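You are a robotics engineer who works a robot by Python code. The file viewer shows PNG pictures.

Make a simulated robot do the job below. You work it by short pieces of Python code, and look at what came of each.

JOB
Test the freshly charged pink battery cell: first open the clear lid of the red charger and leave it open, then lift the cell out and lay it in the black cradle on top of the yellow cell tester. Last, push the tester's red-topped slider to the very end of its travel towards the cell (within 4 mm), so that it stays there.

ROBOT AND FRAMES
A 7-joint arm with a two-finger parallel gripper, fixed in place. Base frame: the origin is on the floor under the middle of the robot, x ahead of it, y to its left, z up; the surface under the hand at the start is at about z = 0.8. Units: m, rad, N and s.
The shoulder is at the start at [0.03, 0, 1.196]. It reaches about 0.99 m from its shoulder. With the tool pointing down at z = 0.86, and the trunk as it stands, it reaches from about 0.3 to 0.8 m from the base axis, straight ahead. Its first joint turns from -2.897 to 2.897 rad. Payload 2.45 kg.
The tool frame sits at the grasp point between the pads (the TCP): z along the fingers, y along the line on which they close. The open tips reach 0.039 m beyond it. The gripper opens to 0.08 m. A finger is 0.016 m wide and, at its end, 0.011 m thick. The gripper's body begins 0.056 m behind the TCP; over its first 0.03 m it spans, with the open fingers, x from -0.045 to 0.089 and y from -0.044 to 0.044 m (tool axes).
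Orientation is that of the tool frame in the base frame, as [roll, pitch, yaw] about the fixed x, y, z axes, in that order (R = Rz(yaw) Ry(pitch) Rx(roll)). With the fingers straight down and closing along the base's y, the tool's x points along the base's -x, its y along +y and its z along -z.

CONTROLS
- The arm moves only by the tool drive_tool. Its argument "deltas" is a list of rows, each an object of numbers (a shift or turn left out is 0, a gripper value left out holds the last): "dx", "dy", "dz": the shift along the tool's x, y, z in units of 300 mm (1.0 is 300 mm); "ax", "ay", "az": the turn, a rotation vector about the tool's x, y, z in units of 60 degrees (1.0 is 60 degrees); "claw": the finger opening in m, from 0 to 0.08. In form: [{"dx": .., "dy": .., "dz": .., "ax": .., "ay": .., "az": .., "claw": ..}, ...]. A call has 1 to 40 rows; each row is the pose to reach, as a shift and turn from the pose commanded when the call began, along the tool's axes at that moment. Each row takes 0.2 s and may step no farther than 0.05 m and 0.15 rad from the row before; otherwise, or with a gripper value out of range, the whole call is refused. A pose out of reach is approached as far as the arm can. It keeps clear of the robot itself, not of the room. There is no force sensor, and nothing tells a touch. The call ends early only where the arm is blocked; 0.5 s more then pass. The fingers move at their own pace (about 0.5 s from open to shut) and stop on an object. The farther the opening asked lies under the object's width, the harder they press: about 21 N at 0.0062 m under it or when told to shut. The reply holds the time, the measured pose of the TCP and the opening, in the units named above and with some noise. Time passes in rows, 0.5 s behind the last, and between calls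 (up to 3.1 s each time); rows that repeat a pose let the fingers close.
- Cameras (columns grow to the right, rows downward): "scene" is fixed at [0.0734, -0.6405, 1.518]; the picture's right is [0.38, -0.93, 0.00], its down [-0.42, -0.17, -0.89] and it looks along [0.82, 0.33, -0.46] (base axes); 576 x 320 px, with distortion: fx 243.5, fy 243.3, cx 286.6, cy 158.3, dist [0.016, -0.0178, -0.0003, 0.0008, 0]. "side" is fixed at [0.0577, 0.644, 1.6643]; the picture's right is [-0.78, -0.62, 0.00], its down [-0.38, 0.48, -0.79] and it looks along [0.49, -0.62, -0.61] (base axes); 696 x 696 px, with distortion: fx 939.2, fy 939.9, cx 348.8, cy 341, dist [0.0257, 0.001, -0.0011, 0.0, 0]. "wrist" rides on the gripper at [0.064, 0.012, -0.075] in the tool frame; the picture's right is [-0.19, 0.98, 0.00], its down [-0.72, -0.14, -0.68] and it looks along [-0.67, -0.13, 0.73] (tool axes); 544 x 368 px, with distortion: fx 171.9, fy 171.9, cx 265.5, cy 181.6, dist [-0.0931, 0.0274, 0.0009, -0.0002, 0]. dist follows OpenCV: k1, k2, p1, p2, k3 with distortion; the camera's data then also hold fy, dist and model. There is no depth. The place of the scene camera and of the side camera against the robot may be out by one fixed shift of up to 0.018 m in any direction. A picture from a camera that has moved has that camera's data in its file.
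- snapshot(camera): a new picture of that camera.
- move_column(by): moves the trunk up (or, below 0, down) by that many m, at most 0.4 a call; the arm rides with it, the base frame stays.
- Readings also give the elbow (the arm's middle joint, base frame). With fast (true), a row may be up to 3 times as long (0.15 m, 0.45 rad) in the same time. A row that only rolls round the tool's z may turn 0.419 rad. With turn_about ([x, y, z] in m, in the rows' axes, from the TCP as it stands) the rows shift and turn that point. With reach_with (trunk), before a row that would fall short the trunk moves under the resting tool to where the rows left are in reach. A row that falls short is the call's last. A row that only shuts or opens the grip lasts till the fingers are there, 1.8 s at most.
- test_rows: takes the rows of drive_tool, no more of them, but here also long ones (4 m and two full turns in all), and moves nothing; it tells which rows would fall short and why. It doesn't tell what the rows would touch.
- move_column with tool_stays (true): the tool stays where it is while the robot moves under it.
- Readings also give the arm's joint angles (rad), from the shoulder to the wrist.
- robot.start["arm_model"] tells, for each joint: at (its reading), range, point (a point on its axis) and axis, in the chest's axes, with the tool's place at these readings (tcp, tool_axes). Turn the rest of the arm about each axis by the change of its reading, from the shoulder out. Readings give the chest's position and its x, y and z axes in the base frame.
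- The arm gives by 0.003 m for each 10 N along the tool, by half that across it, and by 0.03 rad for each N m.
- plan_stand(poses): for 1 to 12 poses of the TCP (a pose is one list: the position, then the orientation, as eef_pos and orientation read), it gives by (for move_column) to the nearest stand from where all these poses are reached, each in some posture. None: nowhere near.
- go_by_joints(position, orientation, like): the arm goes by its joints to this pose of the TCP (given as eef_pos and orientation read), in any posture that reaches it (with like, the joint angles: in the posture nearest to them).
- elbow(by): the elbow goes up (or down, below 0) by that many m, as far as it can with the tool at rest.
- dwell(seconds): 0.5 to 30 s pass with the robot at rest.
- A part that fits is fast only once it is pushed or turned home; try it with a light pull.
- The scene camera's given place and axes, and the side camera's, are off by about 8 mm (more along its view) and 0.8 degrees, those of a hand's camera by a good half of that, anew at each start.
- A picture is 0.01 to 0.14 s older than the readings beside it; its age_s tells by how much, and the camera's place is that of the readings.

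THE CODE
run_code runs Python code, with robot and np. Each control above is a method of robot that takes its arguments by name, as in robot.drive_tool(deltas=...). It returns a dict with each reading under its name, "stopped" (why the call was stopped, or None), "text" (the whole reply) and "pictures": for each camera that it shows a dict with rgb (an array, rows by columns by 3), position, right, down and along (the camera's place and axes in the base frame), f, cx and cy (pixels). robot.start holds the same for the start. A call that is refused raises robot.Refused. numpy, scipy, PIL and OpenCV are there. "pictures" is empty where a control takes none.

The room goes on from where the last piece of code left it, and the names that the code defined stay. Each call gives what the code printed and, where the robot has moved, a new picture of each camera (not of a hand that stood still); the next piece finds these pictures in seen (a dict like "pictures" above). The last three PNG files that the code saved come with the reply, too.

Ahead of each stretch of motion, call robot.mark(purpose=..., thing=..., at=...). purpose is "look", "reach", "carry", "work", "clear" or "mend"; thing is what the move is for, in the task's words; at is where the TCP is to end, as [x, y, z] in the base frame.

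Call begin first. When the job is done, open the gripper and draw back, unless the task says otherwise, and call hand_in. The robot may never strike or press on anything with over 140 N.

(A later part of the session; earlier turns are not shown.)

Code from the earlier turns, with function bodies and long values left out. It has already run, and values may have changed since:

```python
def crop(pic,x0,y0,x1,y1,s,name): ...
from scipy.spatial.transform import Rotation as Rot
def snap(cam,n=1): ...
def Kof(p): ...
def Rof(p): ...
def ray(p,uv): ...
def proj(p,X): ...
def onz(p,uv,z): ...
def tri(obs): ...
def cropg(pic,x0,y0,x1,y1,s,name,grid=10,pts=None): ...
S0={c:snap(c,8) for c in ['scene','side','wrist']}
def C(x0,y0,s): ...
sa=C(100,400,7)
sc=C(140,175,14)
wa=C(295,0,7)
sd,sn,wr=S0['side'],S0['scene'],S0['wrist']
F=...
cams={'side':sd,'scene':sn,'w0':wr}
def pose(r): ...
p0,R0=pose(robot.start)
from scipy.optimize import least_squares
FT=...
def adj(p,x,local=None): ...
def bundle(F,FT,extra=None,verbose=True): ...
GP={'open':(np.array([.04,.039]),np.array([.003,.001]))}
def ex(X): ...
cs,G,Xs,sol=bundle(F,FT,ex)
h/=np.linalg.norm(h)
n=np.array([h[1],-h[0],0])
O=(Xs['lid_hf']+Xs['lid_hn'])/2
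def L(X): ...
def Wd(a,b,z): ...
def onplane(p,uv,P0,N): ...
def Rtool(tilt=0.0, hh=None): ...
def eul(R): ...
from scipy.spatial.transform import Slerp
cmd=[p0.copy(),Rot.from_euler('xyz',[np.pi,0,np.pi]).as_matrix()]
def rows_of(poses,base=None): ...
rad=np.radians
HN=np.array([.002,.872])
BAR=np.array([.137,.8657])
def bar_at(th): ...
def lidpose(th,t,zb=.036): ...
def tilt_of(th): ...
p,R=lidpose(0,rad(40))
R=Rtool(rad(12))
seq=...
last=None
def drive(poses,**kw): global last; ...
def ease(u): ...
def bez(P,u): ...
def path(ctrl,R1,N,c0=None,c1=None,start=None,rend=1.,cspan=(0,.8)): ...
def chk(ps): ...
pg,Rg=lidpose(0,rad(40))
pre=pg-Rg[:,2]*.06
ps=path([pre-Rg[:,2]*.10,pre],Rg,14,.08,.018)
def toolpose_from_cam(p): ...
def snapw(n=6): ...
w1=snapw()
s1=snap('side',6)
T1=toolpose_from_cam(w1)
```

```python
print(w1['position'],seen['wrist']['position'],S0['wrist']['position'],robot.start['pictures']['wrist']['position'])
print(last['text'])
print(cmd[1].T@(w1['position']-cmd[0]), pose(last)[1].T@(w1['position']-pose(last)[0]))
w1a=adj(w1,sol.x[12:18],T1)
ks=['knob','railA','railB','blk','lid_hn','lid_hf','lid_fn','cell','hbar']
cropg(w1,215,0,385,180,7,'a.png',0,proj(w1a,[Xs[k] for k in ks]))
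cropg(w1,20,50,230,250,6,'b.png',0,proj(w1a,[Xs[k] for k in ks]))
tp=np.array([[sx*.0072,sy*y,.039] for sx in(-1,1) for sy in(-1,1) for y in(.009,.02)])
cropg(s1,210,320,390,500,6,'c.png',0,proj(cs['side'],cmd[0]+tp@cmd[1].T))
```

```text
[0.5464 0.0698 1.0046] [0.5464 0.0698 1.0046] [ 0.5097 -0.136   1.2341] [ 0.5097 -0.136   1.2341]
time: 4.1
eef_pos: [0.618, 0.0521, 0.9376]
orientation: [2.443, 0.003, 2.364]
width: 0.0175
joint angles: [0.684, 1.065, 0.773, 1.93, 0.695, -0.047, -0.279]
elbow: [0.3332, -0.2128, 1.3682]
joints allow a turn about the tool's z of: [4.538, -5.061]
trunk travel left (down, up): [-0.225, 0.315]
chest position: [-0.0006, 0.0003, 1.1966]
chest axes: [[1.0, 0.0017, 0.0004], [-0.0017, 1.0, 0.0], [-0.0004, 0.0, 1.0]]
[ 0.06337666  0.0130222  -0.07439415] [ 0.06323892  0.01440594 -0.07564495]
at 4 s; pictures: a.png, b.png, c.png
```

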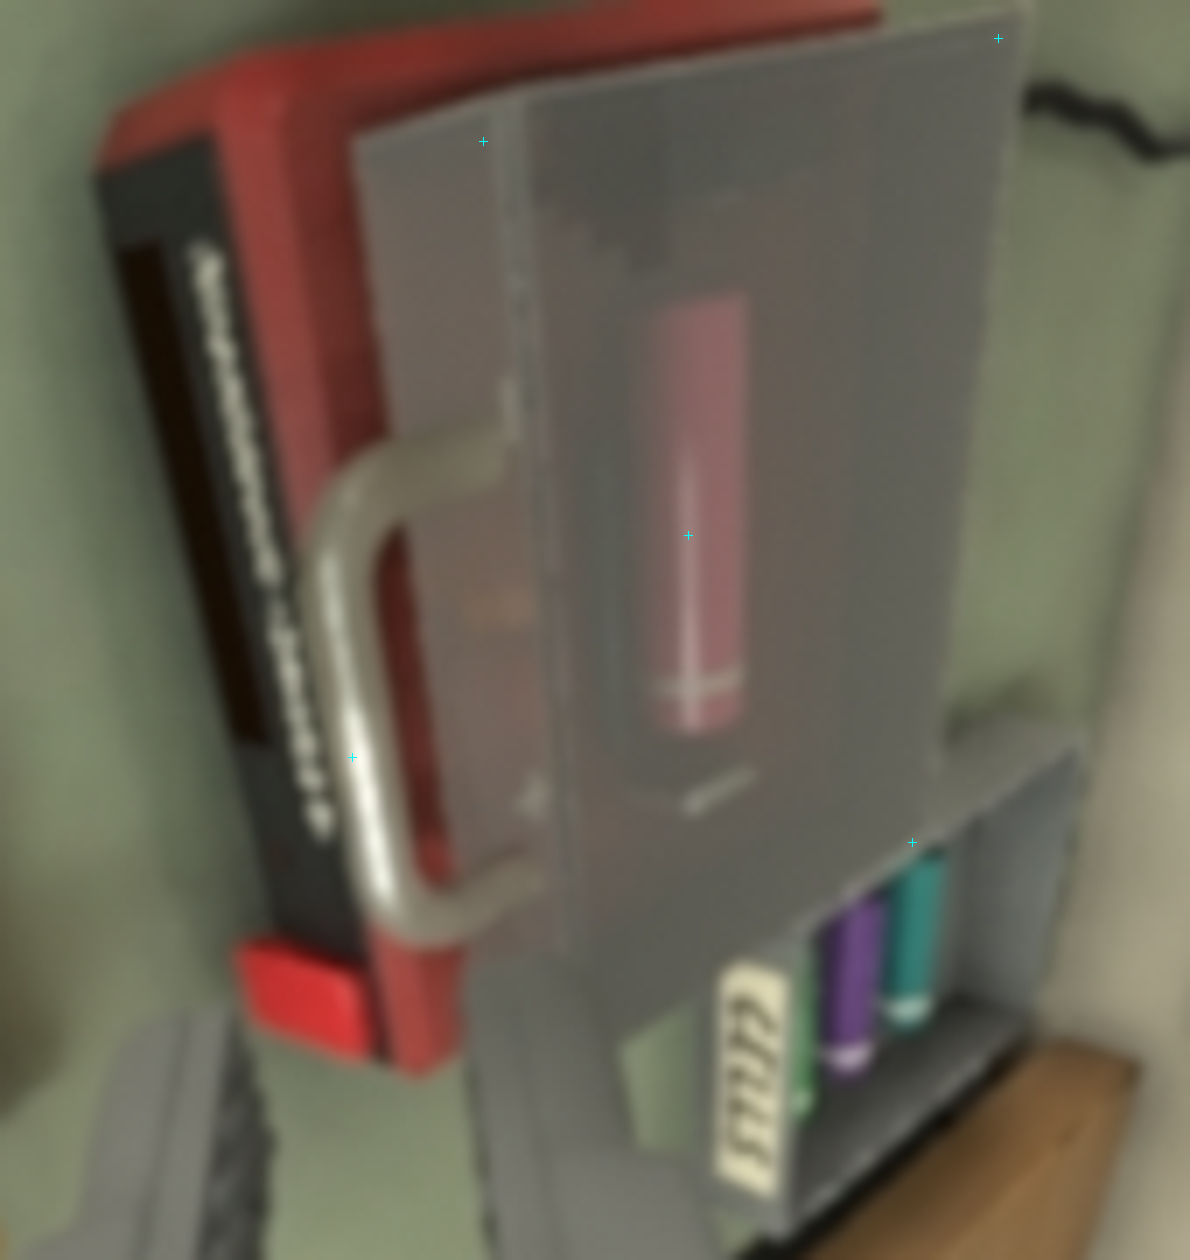

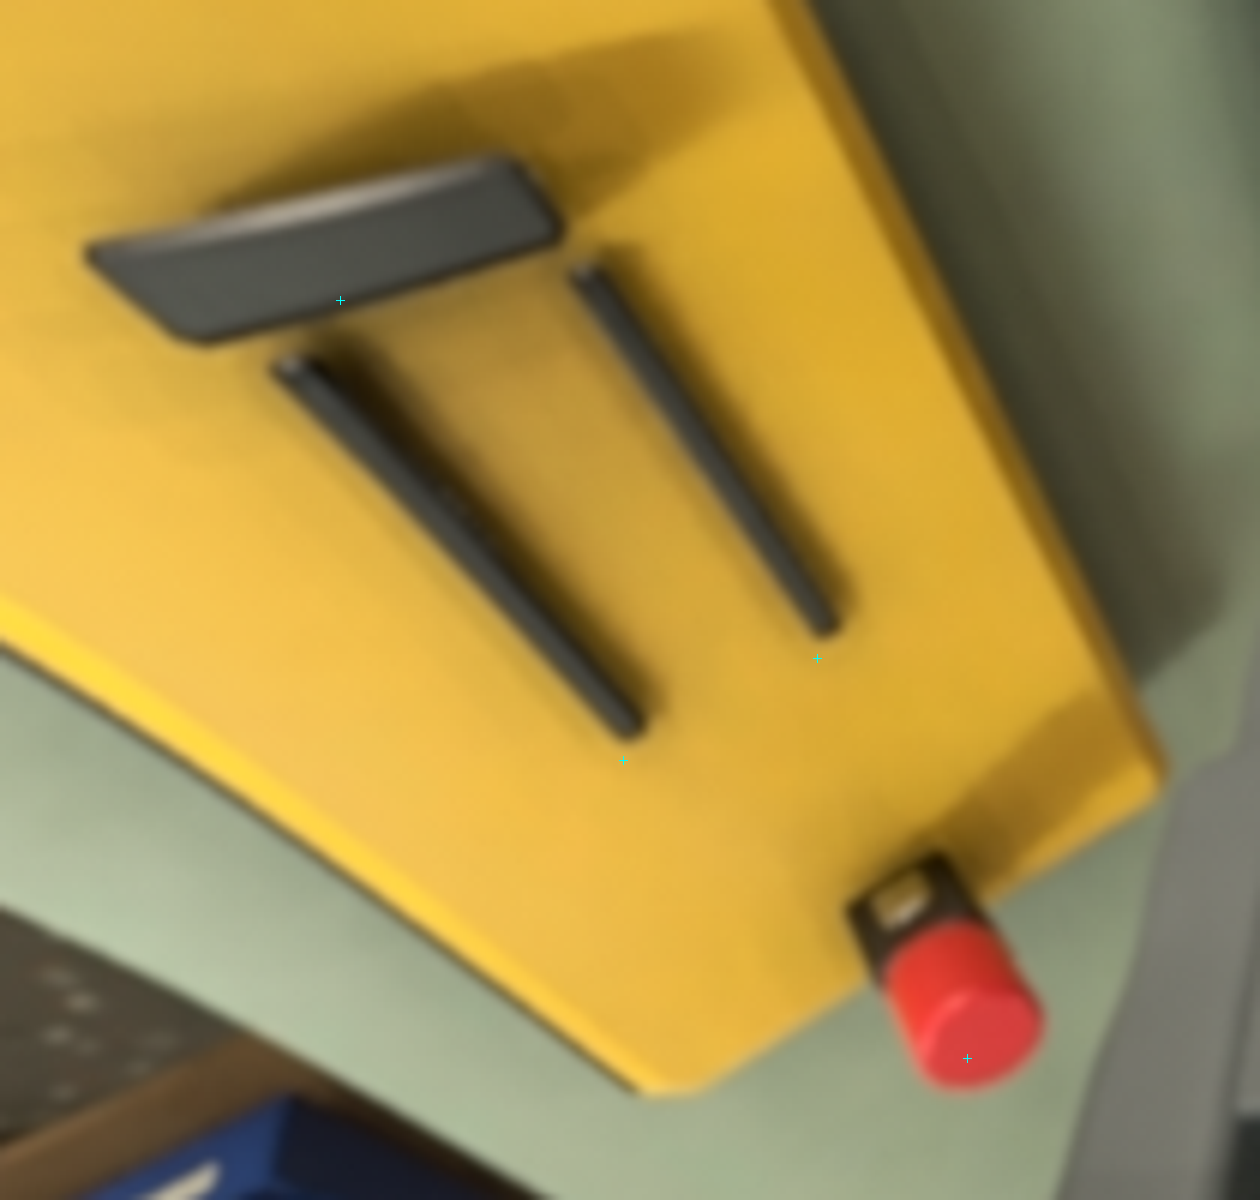

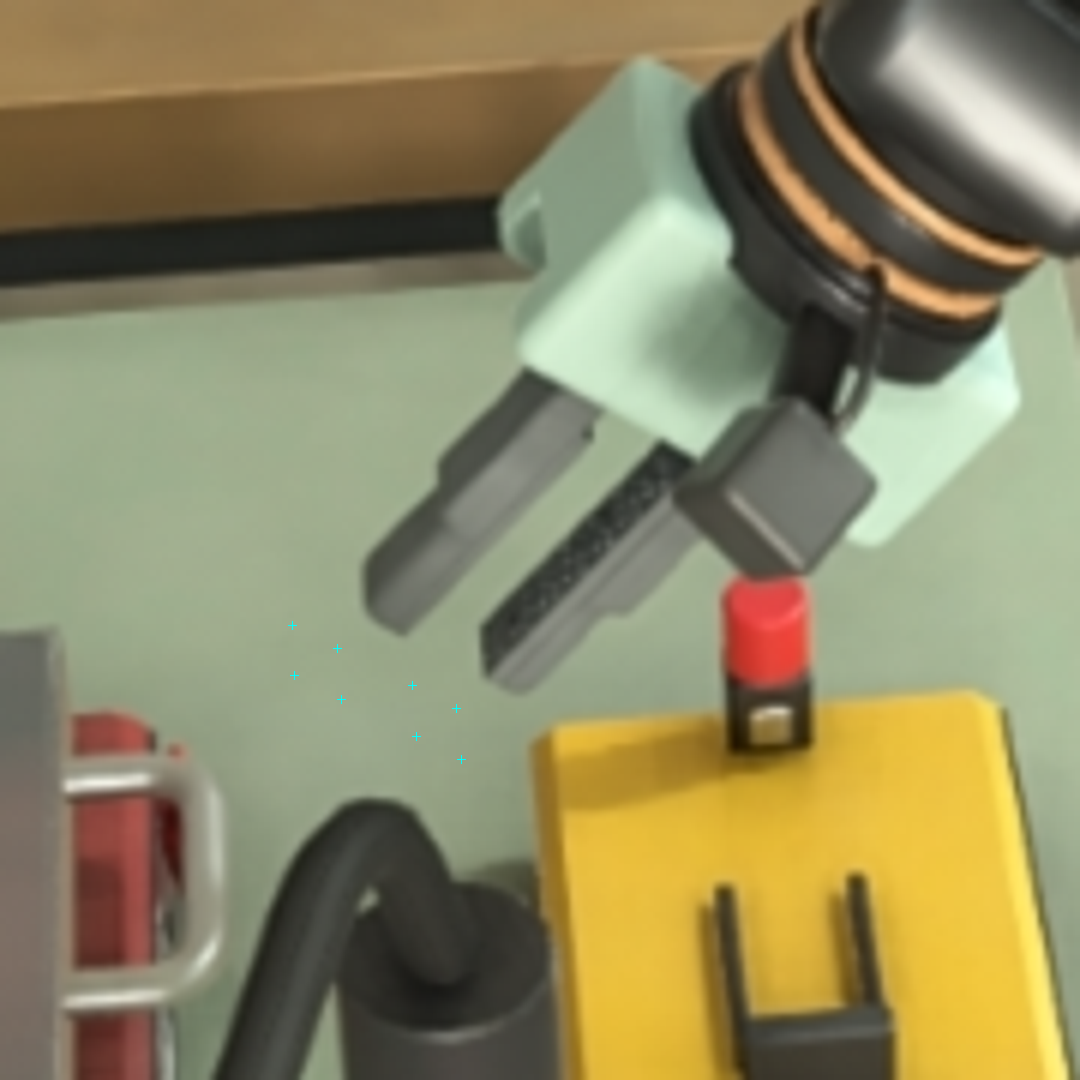

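```python
Rm0=Rot.from_matrix([R0.T@Rof(S0['wrist']).T, pose(last)[1].T@Rof(w1).T, cmd[1].T@Rof(w1).T]).mean().as_matrix(); tm0=np.array([.064,.012,-.075])
print(Rm0.T.round(4))
def best_pose(w,r,c):
    Rw=Rof(w).T@Rm0.T; pw=np.array(w['position'])-Rw@tm0; pr,Rr=pose(r)
    return (pw+pr+c[0])/3,Rot.from_matrix([Rw,Rr]).mean().as_matrix()
TP={'w0':best_pose(S0['wrist'],robot.start,(np.array([.5728,-.1483,1.1584]),R0)),'w1':best_pose(w1,last,cmd)}
print(TP['w0'][0],p0)
cams['w1']=w1
a1=C(215,0,7); b1=C(20,50,6); c1=C(210,320,6)
F['lid_hn']['w1']=a1(1025,5); F['lid_fn']['w1']=a1(497,90); F['knob']['w1']=b1(982,1040); F['railA']['w1']=b1(826,624); F['railB']['w1']=b1(627,726); F['blk']['w1']=b1(350,250)
F['legN']=dict(side=sa(845,598),w1=a1(508,455)); F['legF']=dict(side=sa(848,345),w1=a1(545,868))
F['railA0']=dict(w0=wa(562,275),w1=b1(585,270),scene=sc(338,720)); F['railB0']=dict(w0=wa(503,197),w1=b1(290,367),scene=sc(338,785))
F['ring']=dict(side=sa(542,432),w1=a1(715,680))
FT=[(c,'w0',sy,sx,o,uv,g) for c,T,sy,sx,o,uv,g in FT]
FT+=[('side','w1',1,-1,1,c1(364,568),'18'),('side','w1',1,1,1,c1(366,608),'18'),('side','w1',1,1,0,c1(403,634),'18'),
     ('side','w1',-1,-1,0,c1(481,628),'18'),('side','w1',-1,1,0,c1(485,672),'18'),('side','w1',-1,1,1,c1(520,694),'18'),
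     ('w1','w1',-1,1,0,a1(235,1010),'18'),('w1','w1',-1,-1,0,a1(273,1135),'18'),('w1','w1',1,1,0,a1(465,975),'18')]
GP['18']=(np.array([.009,.02]),np.array([.002,.01]))
def wcam(base,T,xm):
    Rc=T[1]@Rot.from_rotvec(xm[3:]).as_matrix()@Rm0; q=dict(base); q['position']=T[0]+T[1]@(tm0+xm[:3]); q['right'],q['down'],q['along']=Rc.T; return q
def bundle2(extra=None,verbose=True,show=None):
    names=list(F); X0=[tri([(cams[c],uv) for c,uv in F[k].items()])[0] for k in names]
    gs=sorted(set(f[6] for f in FT)); tk=list(TP)
    def unpack(x):
        cs={'side':adj(cams['side'],x[0:6]+np.r_[x[18:21],0,0,0]),'scene':adj(cams['scene'],x[6:12]+np.r_[x[18:21],0,0,0])}
        i=23; G={}; T={}
        for g in gs: G[g]=x[i:i+2]; i+=2
        for k in tk:
            T[k]=(TP[k][0]+x[i:i+3],Rot.from_rotvec(x[i+3:i+6]).as_matrix()@TP[k][1]); i+=6
            cs[k]=wcam(cams[k],T[k],x[12:18])
        return cs,G,T,dict(zip(names,x[i:].reshape(-1,3)))
    def fres(x,cs,G,T):
        return [proj(cs[c],T[k][0]+T[k][1]@np.array([sx*x[21],sy*(G[g][0]+o*x[22]),G[g][1]]))[0]-uv for c,k,sy,sx,o,uv,g in FT]
    def res(x):
        cs,G,T,Xs=unpack(x); r=[]
        for c in cs:
            kk=[k for k in names if c in F[k]]
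            if kk: r+=list(((proj(cs[c],[Xs[k] for k in kk])-np.array([F[k][c] for k in kk]))/(0.5 if c in('side','scene') else .8)).ravel())
        r+=list(np.ravel(fres(x,cs,G,T))/.7)
        r+=list(x[0:3]/.006)+list(x[3:6]/.009)+list(x[6:9]/.006)+list(x[9:12]/.009)+list(x[12:15]/.003)+list(x[15:18]/.005)+list(x[18:21]/.008)+[(x[21]-.007)/.001,(x[22]-.0105)/.001]
        for g in gs: r+=list((G[g]-GP[g][0])/GP[g][1])
        i=23+2*len(gs)
        for k in tk: r+=list(x[i:i+3]/.0007)+list(x[i+3:i+6]/.002); i+=6
        if extra: r+=list(extra(Xs))
        return np.array(r)
    x0=np.r_[np.zeros(21),.007,.0105,np.concatenate([GP[g][0] for g in gs]),np.zeros(6*len(tk)),np.concatenate(X0)]
    s=least_squares(res,x0,loss='soft_l1',f_scale=2,x_scale=.001,max_nfev=40)
    cs,G,T,Xs=unpack(s.x)
    if verbose:
        print('cost',s.cost); print(s.x[:18].reshape(3,6).round(4),s.x[18:23].round(4),G)
        for k in (show or names): print(k,L(Xs[k]).round(4),{c:tuple((proj(cs[c],Xs[k])[0]-uv).round(1).tolist()) for c,uv in F[k].items()})
        print([(f[0],f[1],e.round(1).tolist()) for f,e in zip(FT,fres(s.x,cs,G,T))])
        for k in tk: print(k,L(T[k][0]).round(4))
    return cs,G,T,Xs,s
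def ex(X): return [(X['railA'][2]-X['railB'][2])/.0005,(X['railA0'][2]-X['railA'][2])/.0005,(X['railB0'][2]-X['railB'][2])/.0005,(X['lid_hn'][2]-X['lid_hf'][2])/.001,(X['lid_hn'][2]-X['lid_fn'][2])/.001,(X['redA'][2]-X['whB'][2])/.001,(X['legN'][2]-X['legF'][2])/.0005]
cs,G,TT,Xs,sol=bundle2(ex)
print('cmd',L(cmd[0]))
```

```text
[[-1.929e-01  9.812e-01 -7.000e-04]
 [-7.183e-01 -1.417e-01 -6.811e-01]
 [-6.684e-01 -1.309e-01  7.322e-01]]
[ 0.57254616 -0.14804992  1.15881478] [ 0.5711 -0.1478  1.1589]
cost 39.269869320640964
[[ 0.0058  0.0012 -0.0003  0.0071 -0.0069  0.004 ]
 [-0.0108 -0.0076  0.0014 -0.0025  0.0027 -0.0097]
 [-0.0076 -0.002   0.0055 -0.0009  0.0004 -0.0091]] [-0.0053 -0.0114  0.0019  0.0068  0.0095] {'18': array([0.00959612, 0.01958963]), 'open': array([0.04087935, 0.03837178])}
knob [0.0502 0.2529 0.8796] {'side': (0.3, -0.0), 'scene': (0.2, -0.4), 'w0': (0.3, 0.6), 'w1': (-0.1, -0.4)}
railA [0.0027 0.2388 0.8448] {'side': (-0.1, 0.2), 'scene': (0.0, -0.1), 'w0': (0.2, -0.3), 'w1': (0.1, 0.4)}
railB [0.0025 0.2659 0.8448] {'side': (0.0, 0.1), 'scene': (-0.3, 0.2), 'w0': (0.4, -0.2), 'w1': (0.2, 0.4)}
blk [-0.0524  0.2528  0.8606] {'side': (0.4, 0.2), 'scene': (-0.3, -0.5), 'w0': (0.1, 1.0), 'w1': (0.1, -0.0)}
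lid_hn [-0.0645 -0.0018  0.8742] {'side': (-0.0, -0.2), 'scene': (0.1, 0.1), 'w0': (0.2, 0.1), 'w1': (-0.3, -0.3)}
lid_hf [ 0.0627 -0.002   0.8743] {'side': (0.0, 0.1), 'scene': (0.3, -0.1), 'w0': (0.2, -0.2)}
lid_fn [-0.0646  0.1077  0.8743] {'side': (0.2, 0.4), 'w0': (-0.3, -0.8), 'w1': (1.1, 0.4)}
cell [-0.0104  0.0555  0.8606] {'side': (-0.0, -0.0), 'scene': (-0.3, 0.1), 'w0': (-0.2, 0.1)}
hbar [-0.0029  0.1346  0.866 ] {'side': (-0.1, -0.1), 'scene': (-0.1, 0.3), 'w0': (-0.0, -0.2)}
bench [0.2542 0.3437 0.8003] {'side': (0.2, 0.2), 'scene': (0.0, -0.6), 'w0': (-0.2, 0.5)}
redA [0.3722 0.475  0.8558] {'side': (-0.3, 0.1), 'scene': (0.1, 0.3), 'w0': (-0.8, -0.1)}
redB [0.3397 0.4714 0.8546] {'side': (-0.1, -0.2), 'scene': (0.0, 0.3), 'w0': (0.3, -0.7)}
whA [0.3767 0.3814 0.8546] {'side': (-0.0, -0.0), 'scene': (-0.0, 0.0)}
whB [0.3399 0.3866 0.8554] {'side': (0.0, -0.2), 'scene': (-0.3, 0.1)}
stain [0.3635 0.2983 0.8527] {'side': (0.2, 0.1), 'scene': (0.2, -0.1), 'w0': (0.9, 0.4)}
can [ 0.7093 -0.0714  1.0061] {'side': (0.0, 0.1), 'scene': (0.1, -0.6)}
spray [ 0.4937 -0.1224  1.046 ] {'side': (-0.0, -0.0), 'scene': (-0.0, 0.1)}
rodtop [-0.208   0.1065  1.0284] {'side': (0.0, 0.0), 'scene': (0.1, -0.2)}
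plateA [-0.1455  0.2468  0.8109] {'side': (-0.2, -0.2), 'scene': (-0.4, 1.0)}
yconn [-0.162  -0.0472  0.8087] {'side': (-0.0, -0.0), 'scene': (0.2, -0.1), 'w0': (-0.1, -0.4)}
rconn [-0.1922 -0.1067  0.8078] {'side': (-0.0, -0.0), 'scene': (0.2, 0.0), 'w0': (-0.0, -0.3)}
legN [-0.03    0.1072  0.8671] {'side': (-0.4, -1.1), 'w1': (-1.6, -1.0)}
legF [0.0286 0.108  0.8673] {'side': (-0.3, -0.2), 'w1': (-1.4, -0.3)}
railA0 [-0.0448  0.2385  0.8448] {'w0': (0.2, 0.4), 'w1': (-0.1, 0.0), 'scene': (-0.0, 0.0)}
railB0 [-0.0447  0.2656  0.8448] {'w0': (-0.4, -0.0), 'w1': (0.0, -0.1), 'scene': (-0.1, -0.0)}
ring [0.017  0.0558 0.8632] {'side': (0.1, 0.2), 'w1': (0.4, 0.4)}
[('side', 'w0', [-0.2, -0.3]), ('side', 'w0', [0.6, -0.2]), ('side', 'w0', [0.5, 0.6]), ('side', 'w0', [0.1, -0.0]), ('side', 'w0', [-0.5, 0.3]), ('side', 'w0', [-0.5, -0.4]), ('w0', 'w0', [1.0, 0.0]), ('w0', 'w0', [-0.2, -0.7]), ('w0', 'w0', [0.2, -0.1]), ('w0', 'w0', [0.2, 0.5]), ('scene', 'w0', [0.7, -0.0]), ('scene', 'w0', [-0.1, 0.3]), ('side', 'w1', [-0.4, -0.3]), ('side', 'w1', [-0.2, 0.9]), ('side', 'w1', [0.4, 0.0]), ('side', 'w1', [-0.1, -0.1]), ('side', 'w1', [-0.0, 0.4]), ('side', 'w1', [0.7, 0.1]), ('w1', 'w1', [-0.0, 0.2]), ('w1', 'w1', [-0.2, 0.4]), ('w1', 'w1', [-0.6, -0.2])]
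w0 [0.1082 0.3727 1.1589]
w1 [5.000e-04 1.984e-01 9.387e-01]
cmd [-1.99593142e-18  1.98707611e-01  9.39240267e-01]
at 4 s; pictures: none, as the robot has not moved
```

```python
def Ld(d): return np.array([d@h,d@n,d[2]])
def fit_axis(obs,x0):
    # cylinder along h; obs: (cam,uv,side) with side=+1 for the edge towards +n, -1 towards -n, 0 centre
    def res(x):
        r=[]
        for c,uv,sg in obs:
            o,d=ray(c,uv); o=L(o); d=Ld(d); N=np.array([d[2],-d[1]]); N/=np.linalg.norm(N)
            if N[0]<0: N=-N
            r.append(((o[1:]-x[:2])@N-sg*x[2])*1000)
        return r
    s=least_squares(res,x0); print('axis n,z,r',s.x.round(4),np.round(s.fun,2)); return s.x
obs=[(cs['side'],sa(1033,465),1),(cs['side'],sa(984,465),-1),(cs['w1'],a1(312,600),1),(cs['w1'],a1(378,600),-1),(cs['w1'],a1(345,820),1),(cs['w1'],a1(407,820),-1),(cs['w0'],wa(675,688),0),(cs['scene'],sc(475,405),0)]
bx=fit_axis(obs,[.135,.866,.004])
pts=[Wd(a_,bx[0],bx[1]) for a_ in np.linspace(-.02,.02,5)]+[Wd(-.001+sg*.03,b_,bx[1]) for sg in(-1,1) for b_ in(.108,.115,.122)]+[Wd(-.0645,.1077,z) for z in(.8743,.86,.8465)]
cropg(w1,215,0,345,160,7,'a.png',0,proj(cs['w1'],pts))
cropg(s1,190,410,270,530,9,'b.png',0,proj(cs['side'],pts))
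print('skirt bottom',L(onplane(cs['w1'],a1(350,138),Wd(-.0645,0,0),h)))
print('body front',L(onz(cs['w1'],a1(285,330),.846)),L(onz(cs['w1'],a1(250,330),.842)))
```

```text
axis n,z,r [0.1356 0.8669 0.0041] [-0.39 -0.35 -0.    0.17  1.28  1.06 -0.68 -1.27]
skirt bottom [-0.0645      0.11207353  0.85272645]
body front [-0.04718468  0.12175151  0.846     ] [-0.04796536  0.12430847  0.842     ]
at 4 s; pictures: a.png, b.png
```

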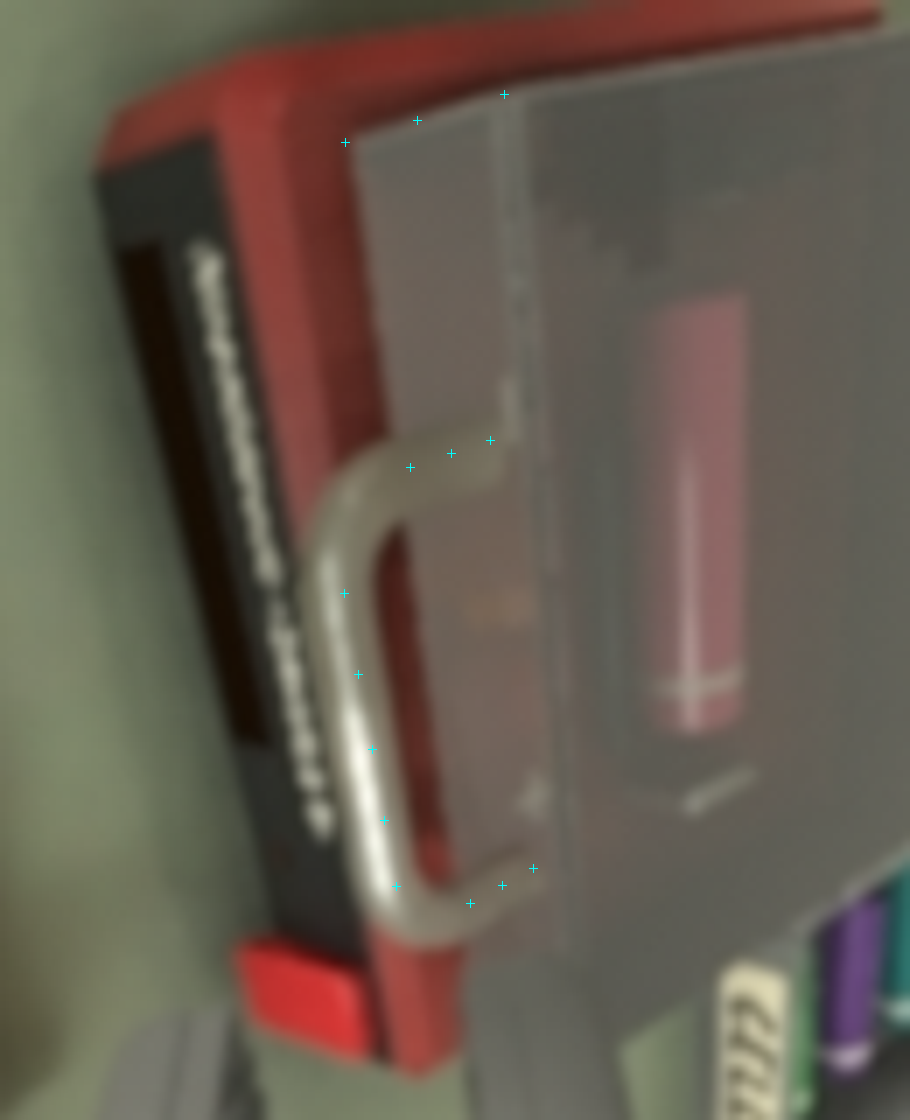

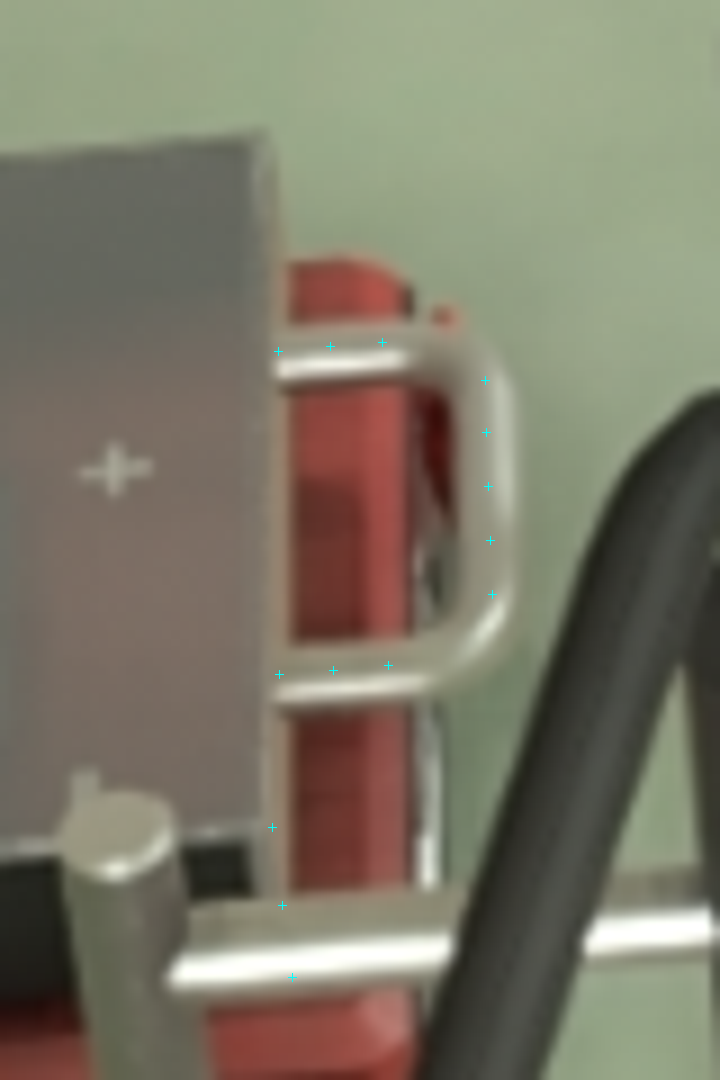

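```python
O=O-0.001*h
HN=np.array([.000,.872]); BAR=np.array([.1352,.8665]); ZB=.008
pg,Rg=lidpose(0,rad(40),ZB)
ps=path([pg+(-Rg[:,2])*.04,pg],Rg,8,None,.018)
ps+=[(pg,Rg,.018),(pg,Rg,.0045)]
chk(ps)
robot.mark(purpose='reach',thing="handle of the charger's clear lid",at=pg.tolist())
r=drive(ps)
w2=snapw(4); s2=snap('side',4)
cropg(w2,190,40,400,240,5,'a.png',0); cropg(s2,110,370,350,560,5,'b.png',0)
```

```text
10 rows; max step 0.0163 8.816844465079247e-17
stopped None | t 7.5 | L [0.0022 0.1408 0.8714] | err(tool) [-0.0022 -0.0011  0.0007] [ 0.004  0.    -0.007] | w 0.0091 | q [0.539, 1.236, 0.728, 1.744, 0.675, -0.082, -0.276] [-0.225, 0.315]
cam pos sd [0. 0. 0.]
at 7 s; pictures: scene, wrist, side, a.png, b.png
```

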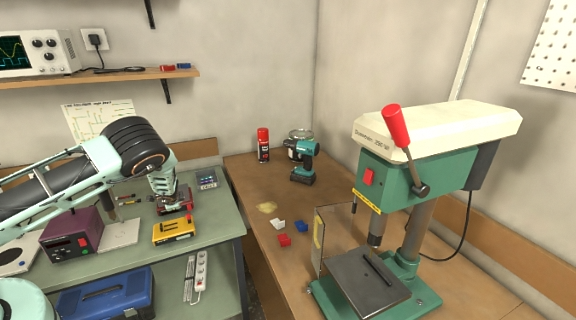

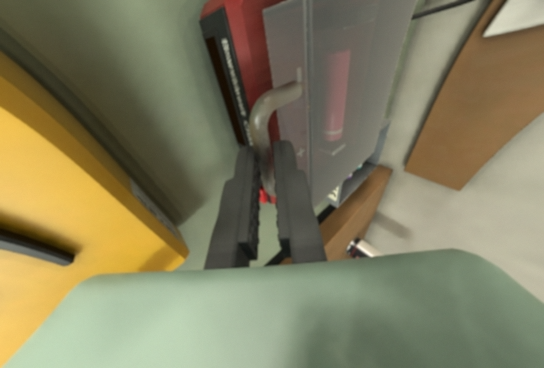

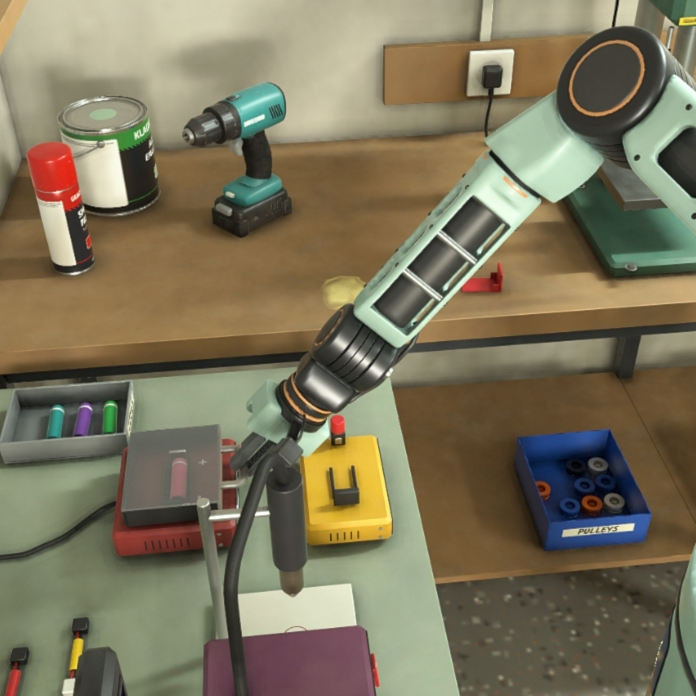

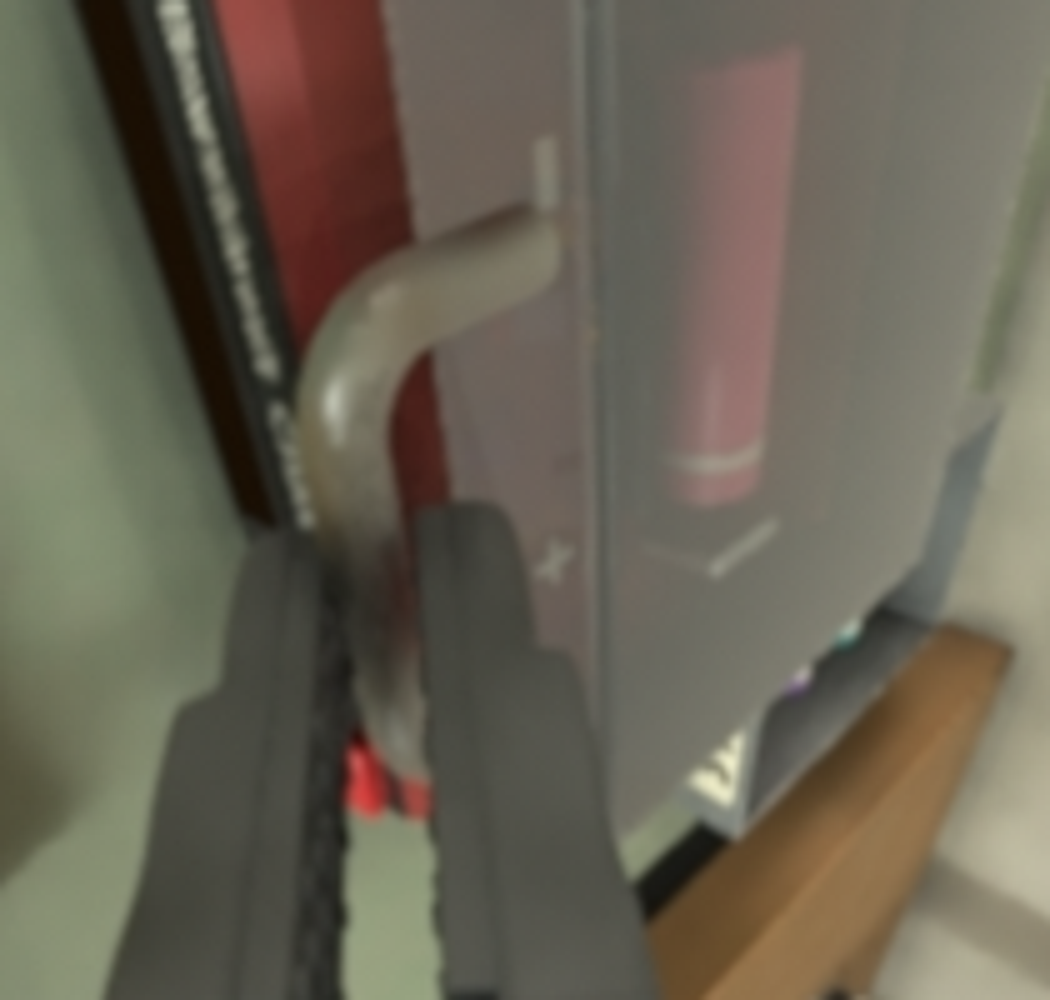

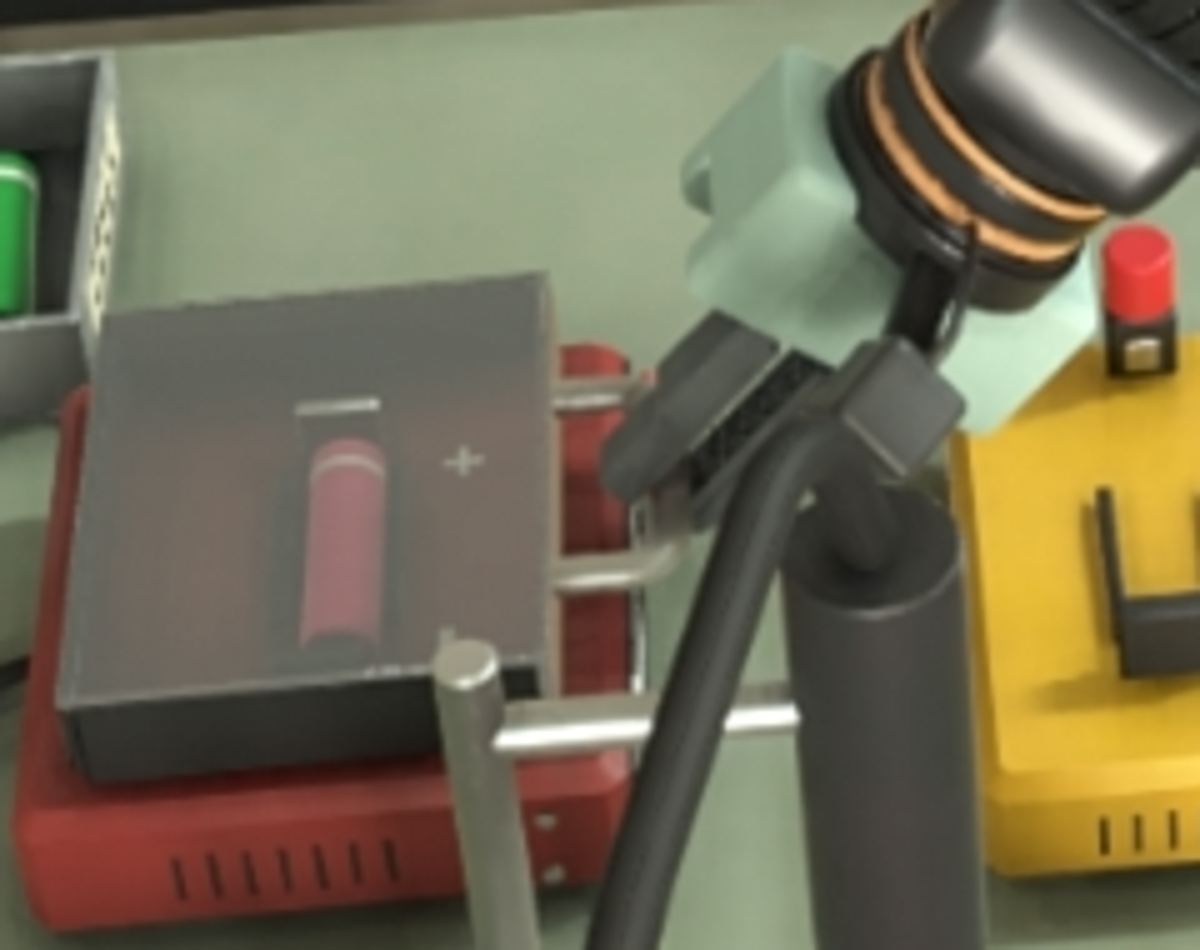

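```python
d=np.abs(s2['rgb'].astype(int)-s1['rgb']).sum(2); d0=np.abs(S0['side']['rgb'].astype(int)-s1['rgb']).sum(2)
dd=dict(s2); dd['rgb']=np.clip(np.stack([d*3,d0*3,d*0],2),0,255); cropg(dd,100,400,400,570,4,'a.png',0)
cams['w2']=w2; TP['w2']=best_pose(w2,last,cmd); print(L(TP['w2'][0]),L(cmd[0]))
W2=wcam(w2,TP['w2'],sol.x[12:18])
pts=[Wd(a_,BAR[0],BAR[1]) for a_ in np.linspace(-.02,.02,5)]+[Wd(sg*.03,b_,BAR[1]) for sg in(-1,1) for b_ in(.108,.115,.122)]+[Wd(a_,.1077,z) for z in(.8743,.8465) for a_ in(-.0635,-.03,0,.03)]
tp=np.array([[sx*.0068,sy*y,.0168] for sx in(1,) for sy in(-1,1) for y in(.005,.0145)])
cropg(w2,190,0,400,240,5,'b.png',0,np.r_[proj(W2,pts),proj(W2,TP['w2'][0]+tp@TP['w2'][1].T)])
```

```text
[0.00156129 0.14005343 0.87222468] [-8.51421479e-18  1.40342301e-01  8.72628356e-01]
at 7 s; pictures: a.png, b.png
```

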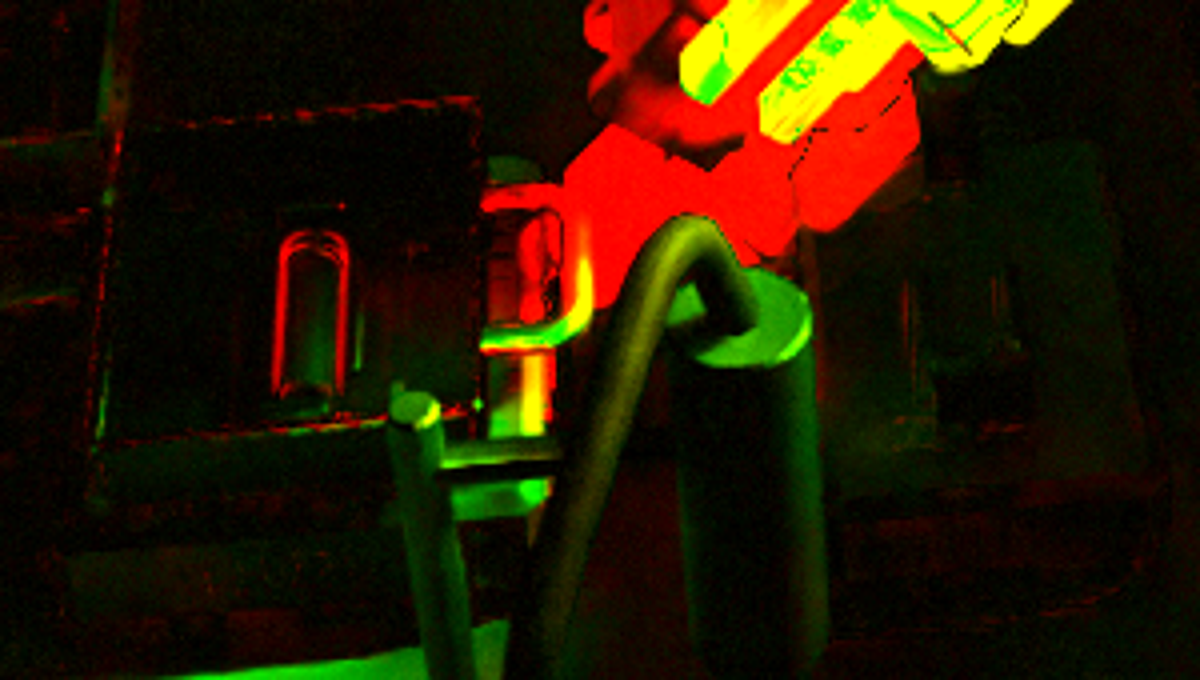

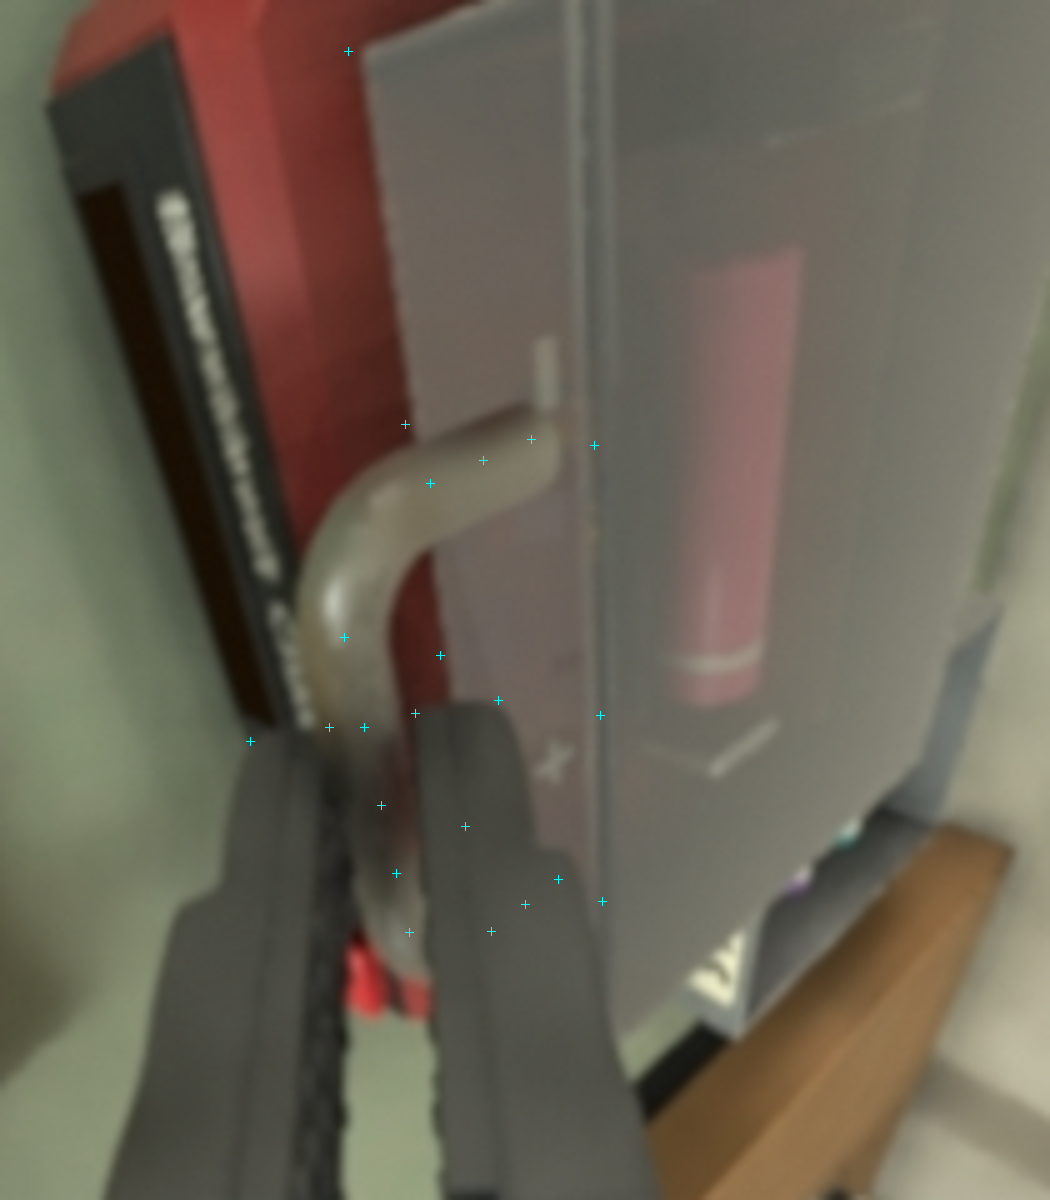

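```python
c=C(30,150,9)
wb=onz(cs['scene'],c(1100,255),.8); print('bench back',L(wb),L(onz(cs['scene'],c(300,390),.8)))
cropg(sn,100,0,240,120,8,'a.png',10)
for uv in [(165,104),(163,80)]: print(uv,L(onplane(cs['scene'],np.array(uv,float),wb,n)))
```

```text
bench back [-0.11643067 -0.26032657  0.8       ] [-0.52302113 -0.28140927  0.8       ]
(165, 104) [ 0.03425279 -0.26032657  1.19887213]
(163, 80) [ 0.04957784 -0.26032657  1.31435453]
at 7 s; pictures: a.png
```

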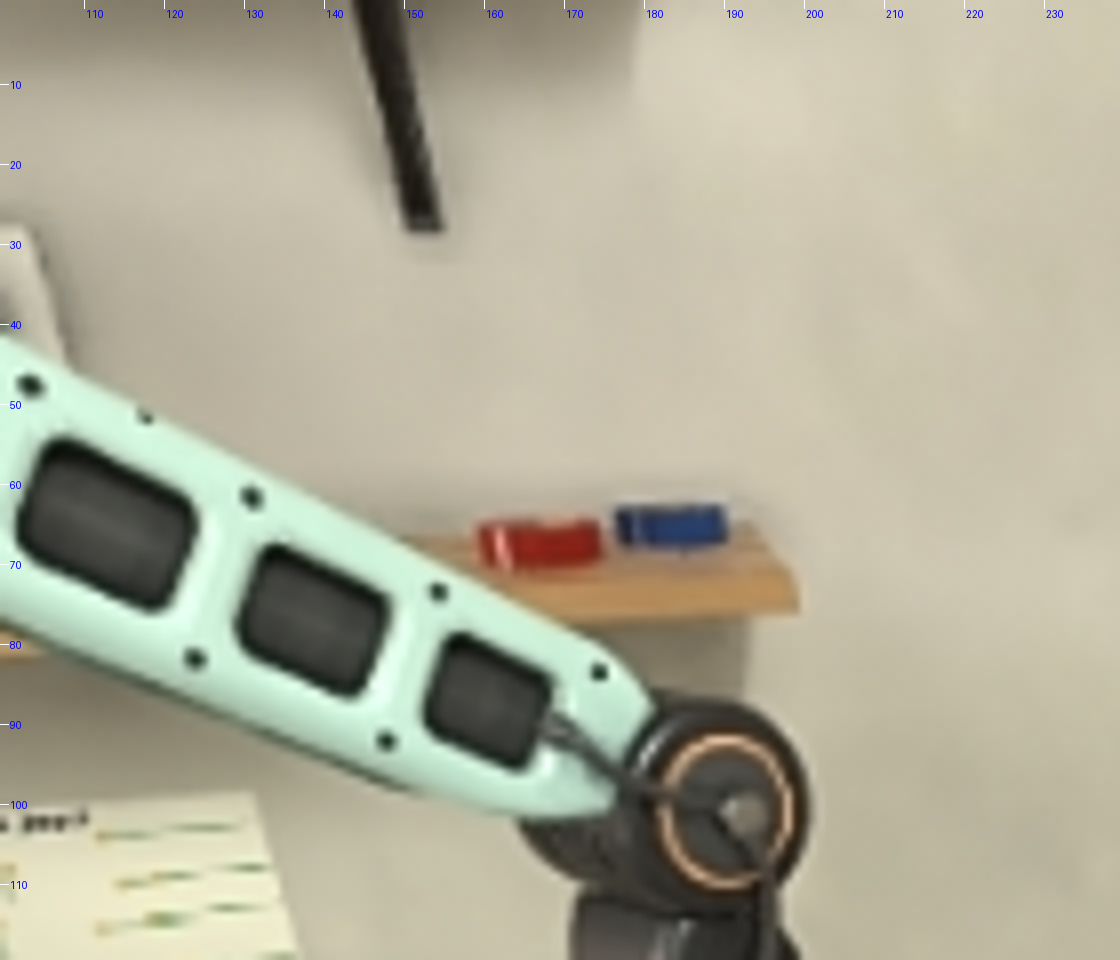

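```python
def tilt_of(th): return rad(40)-rad(22)*ease(min(1,th/rad(85)))
N=16
ps=[]
for i in range(1,N+1):
    th=rad(88)*ease(i/N); ps.append((*lidpose(th,tilt_of(th),ZB),.0045))
chk(ps)
robot.mark(purpose='work',thing="clear lid of the red charger",at=lidpose(rad(103),rad(18),ZB)[0].tolist())
r=drive(ps)
w3=snapw(4); s3=snap('side',4)
cropg(w3,160,0,400,260,4,'a.png',0); cropg(s3,40,280,300,570,4,'b.png',0)
```

```text
16 rows; max step 0.0198 0.05522921296084691
stopped None | t 11.2 | L [0.0018 0.0111 1.0123] | err(tool) [-0.0018  0.0008  0.0026] [-0.002 -0.003 -0.002] | w 0.0088 | q [-0.337, 0.995, -0.244, 1.201, 0.553, 0.757, 0.639] [-0.225, 0.315]
cam pos sd [0. 0. 0.]
at 11 s; pictures: scene, wrist, side, a.png, b.png
```

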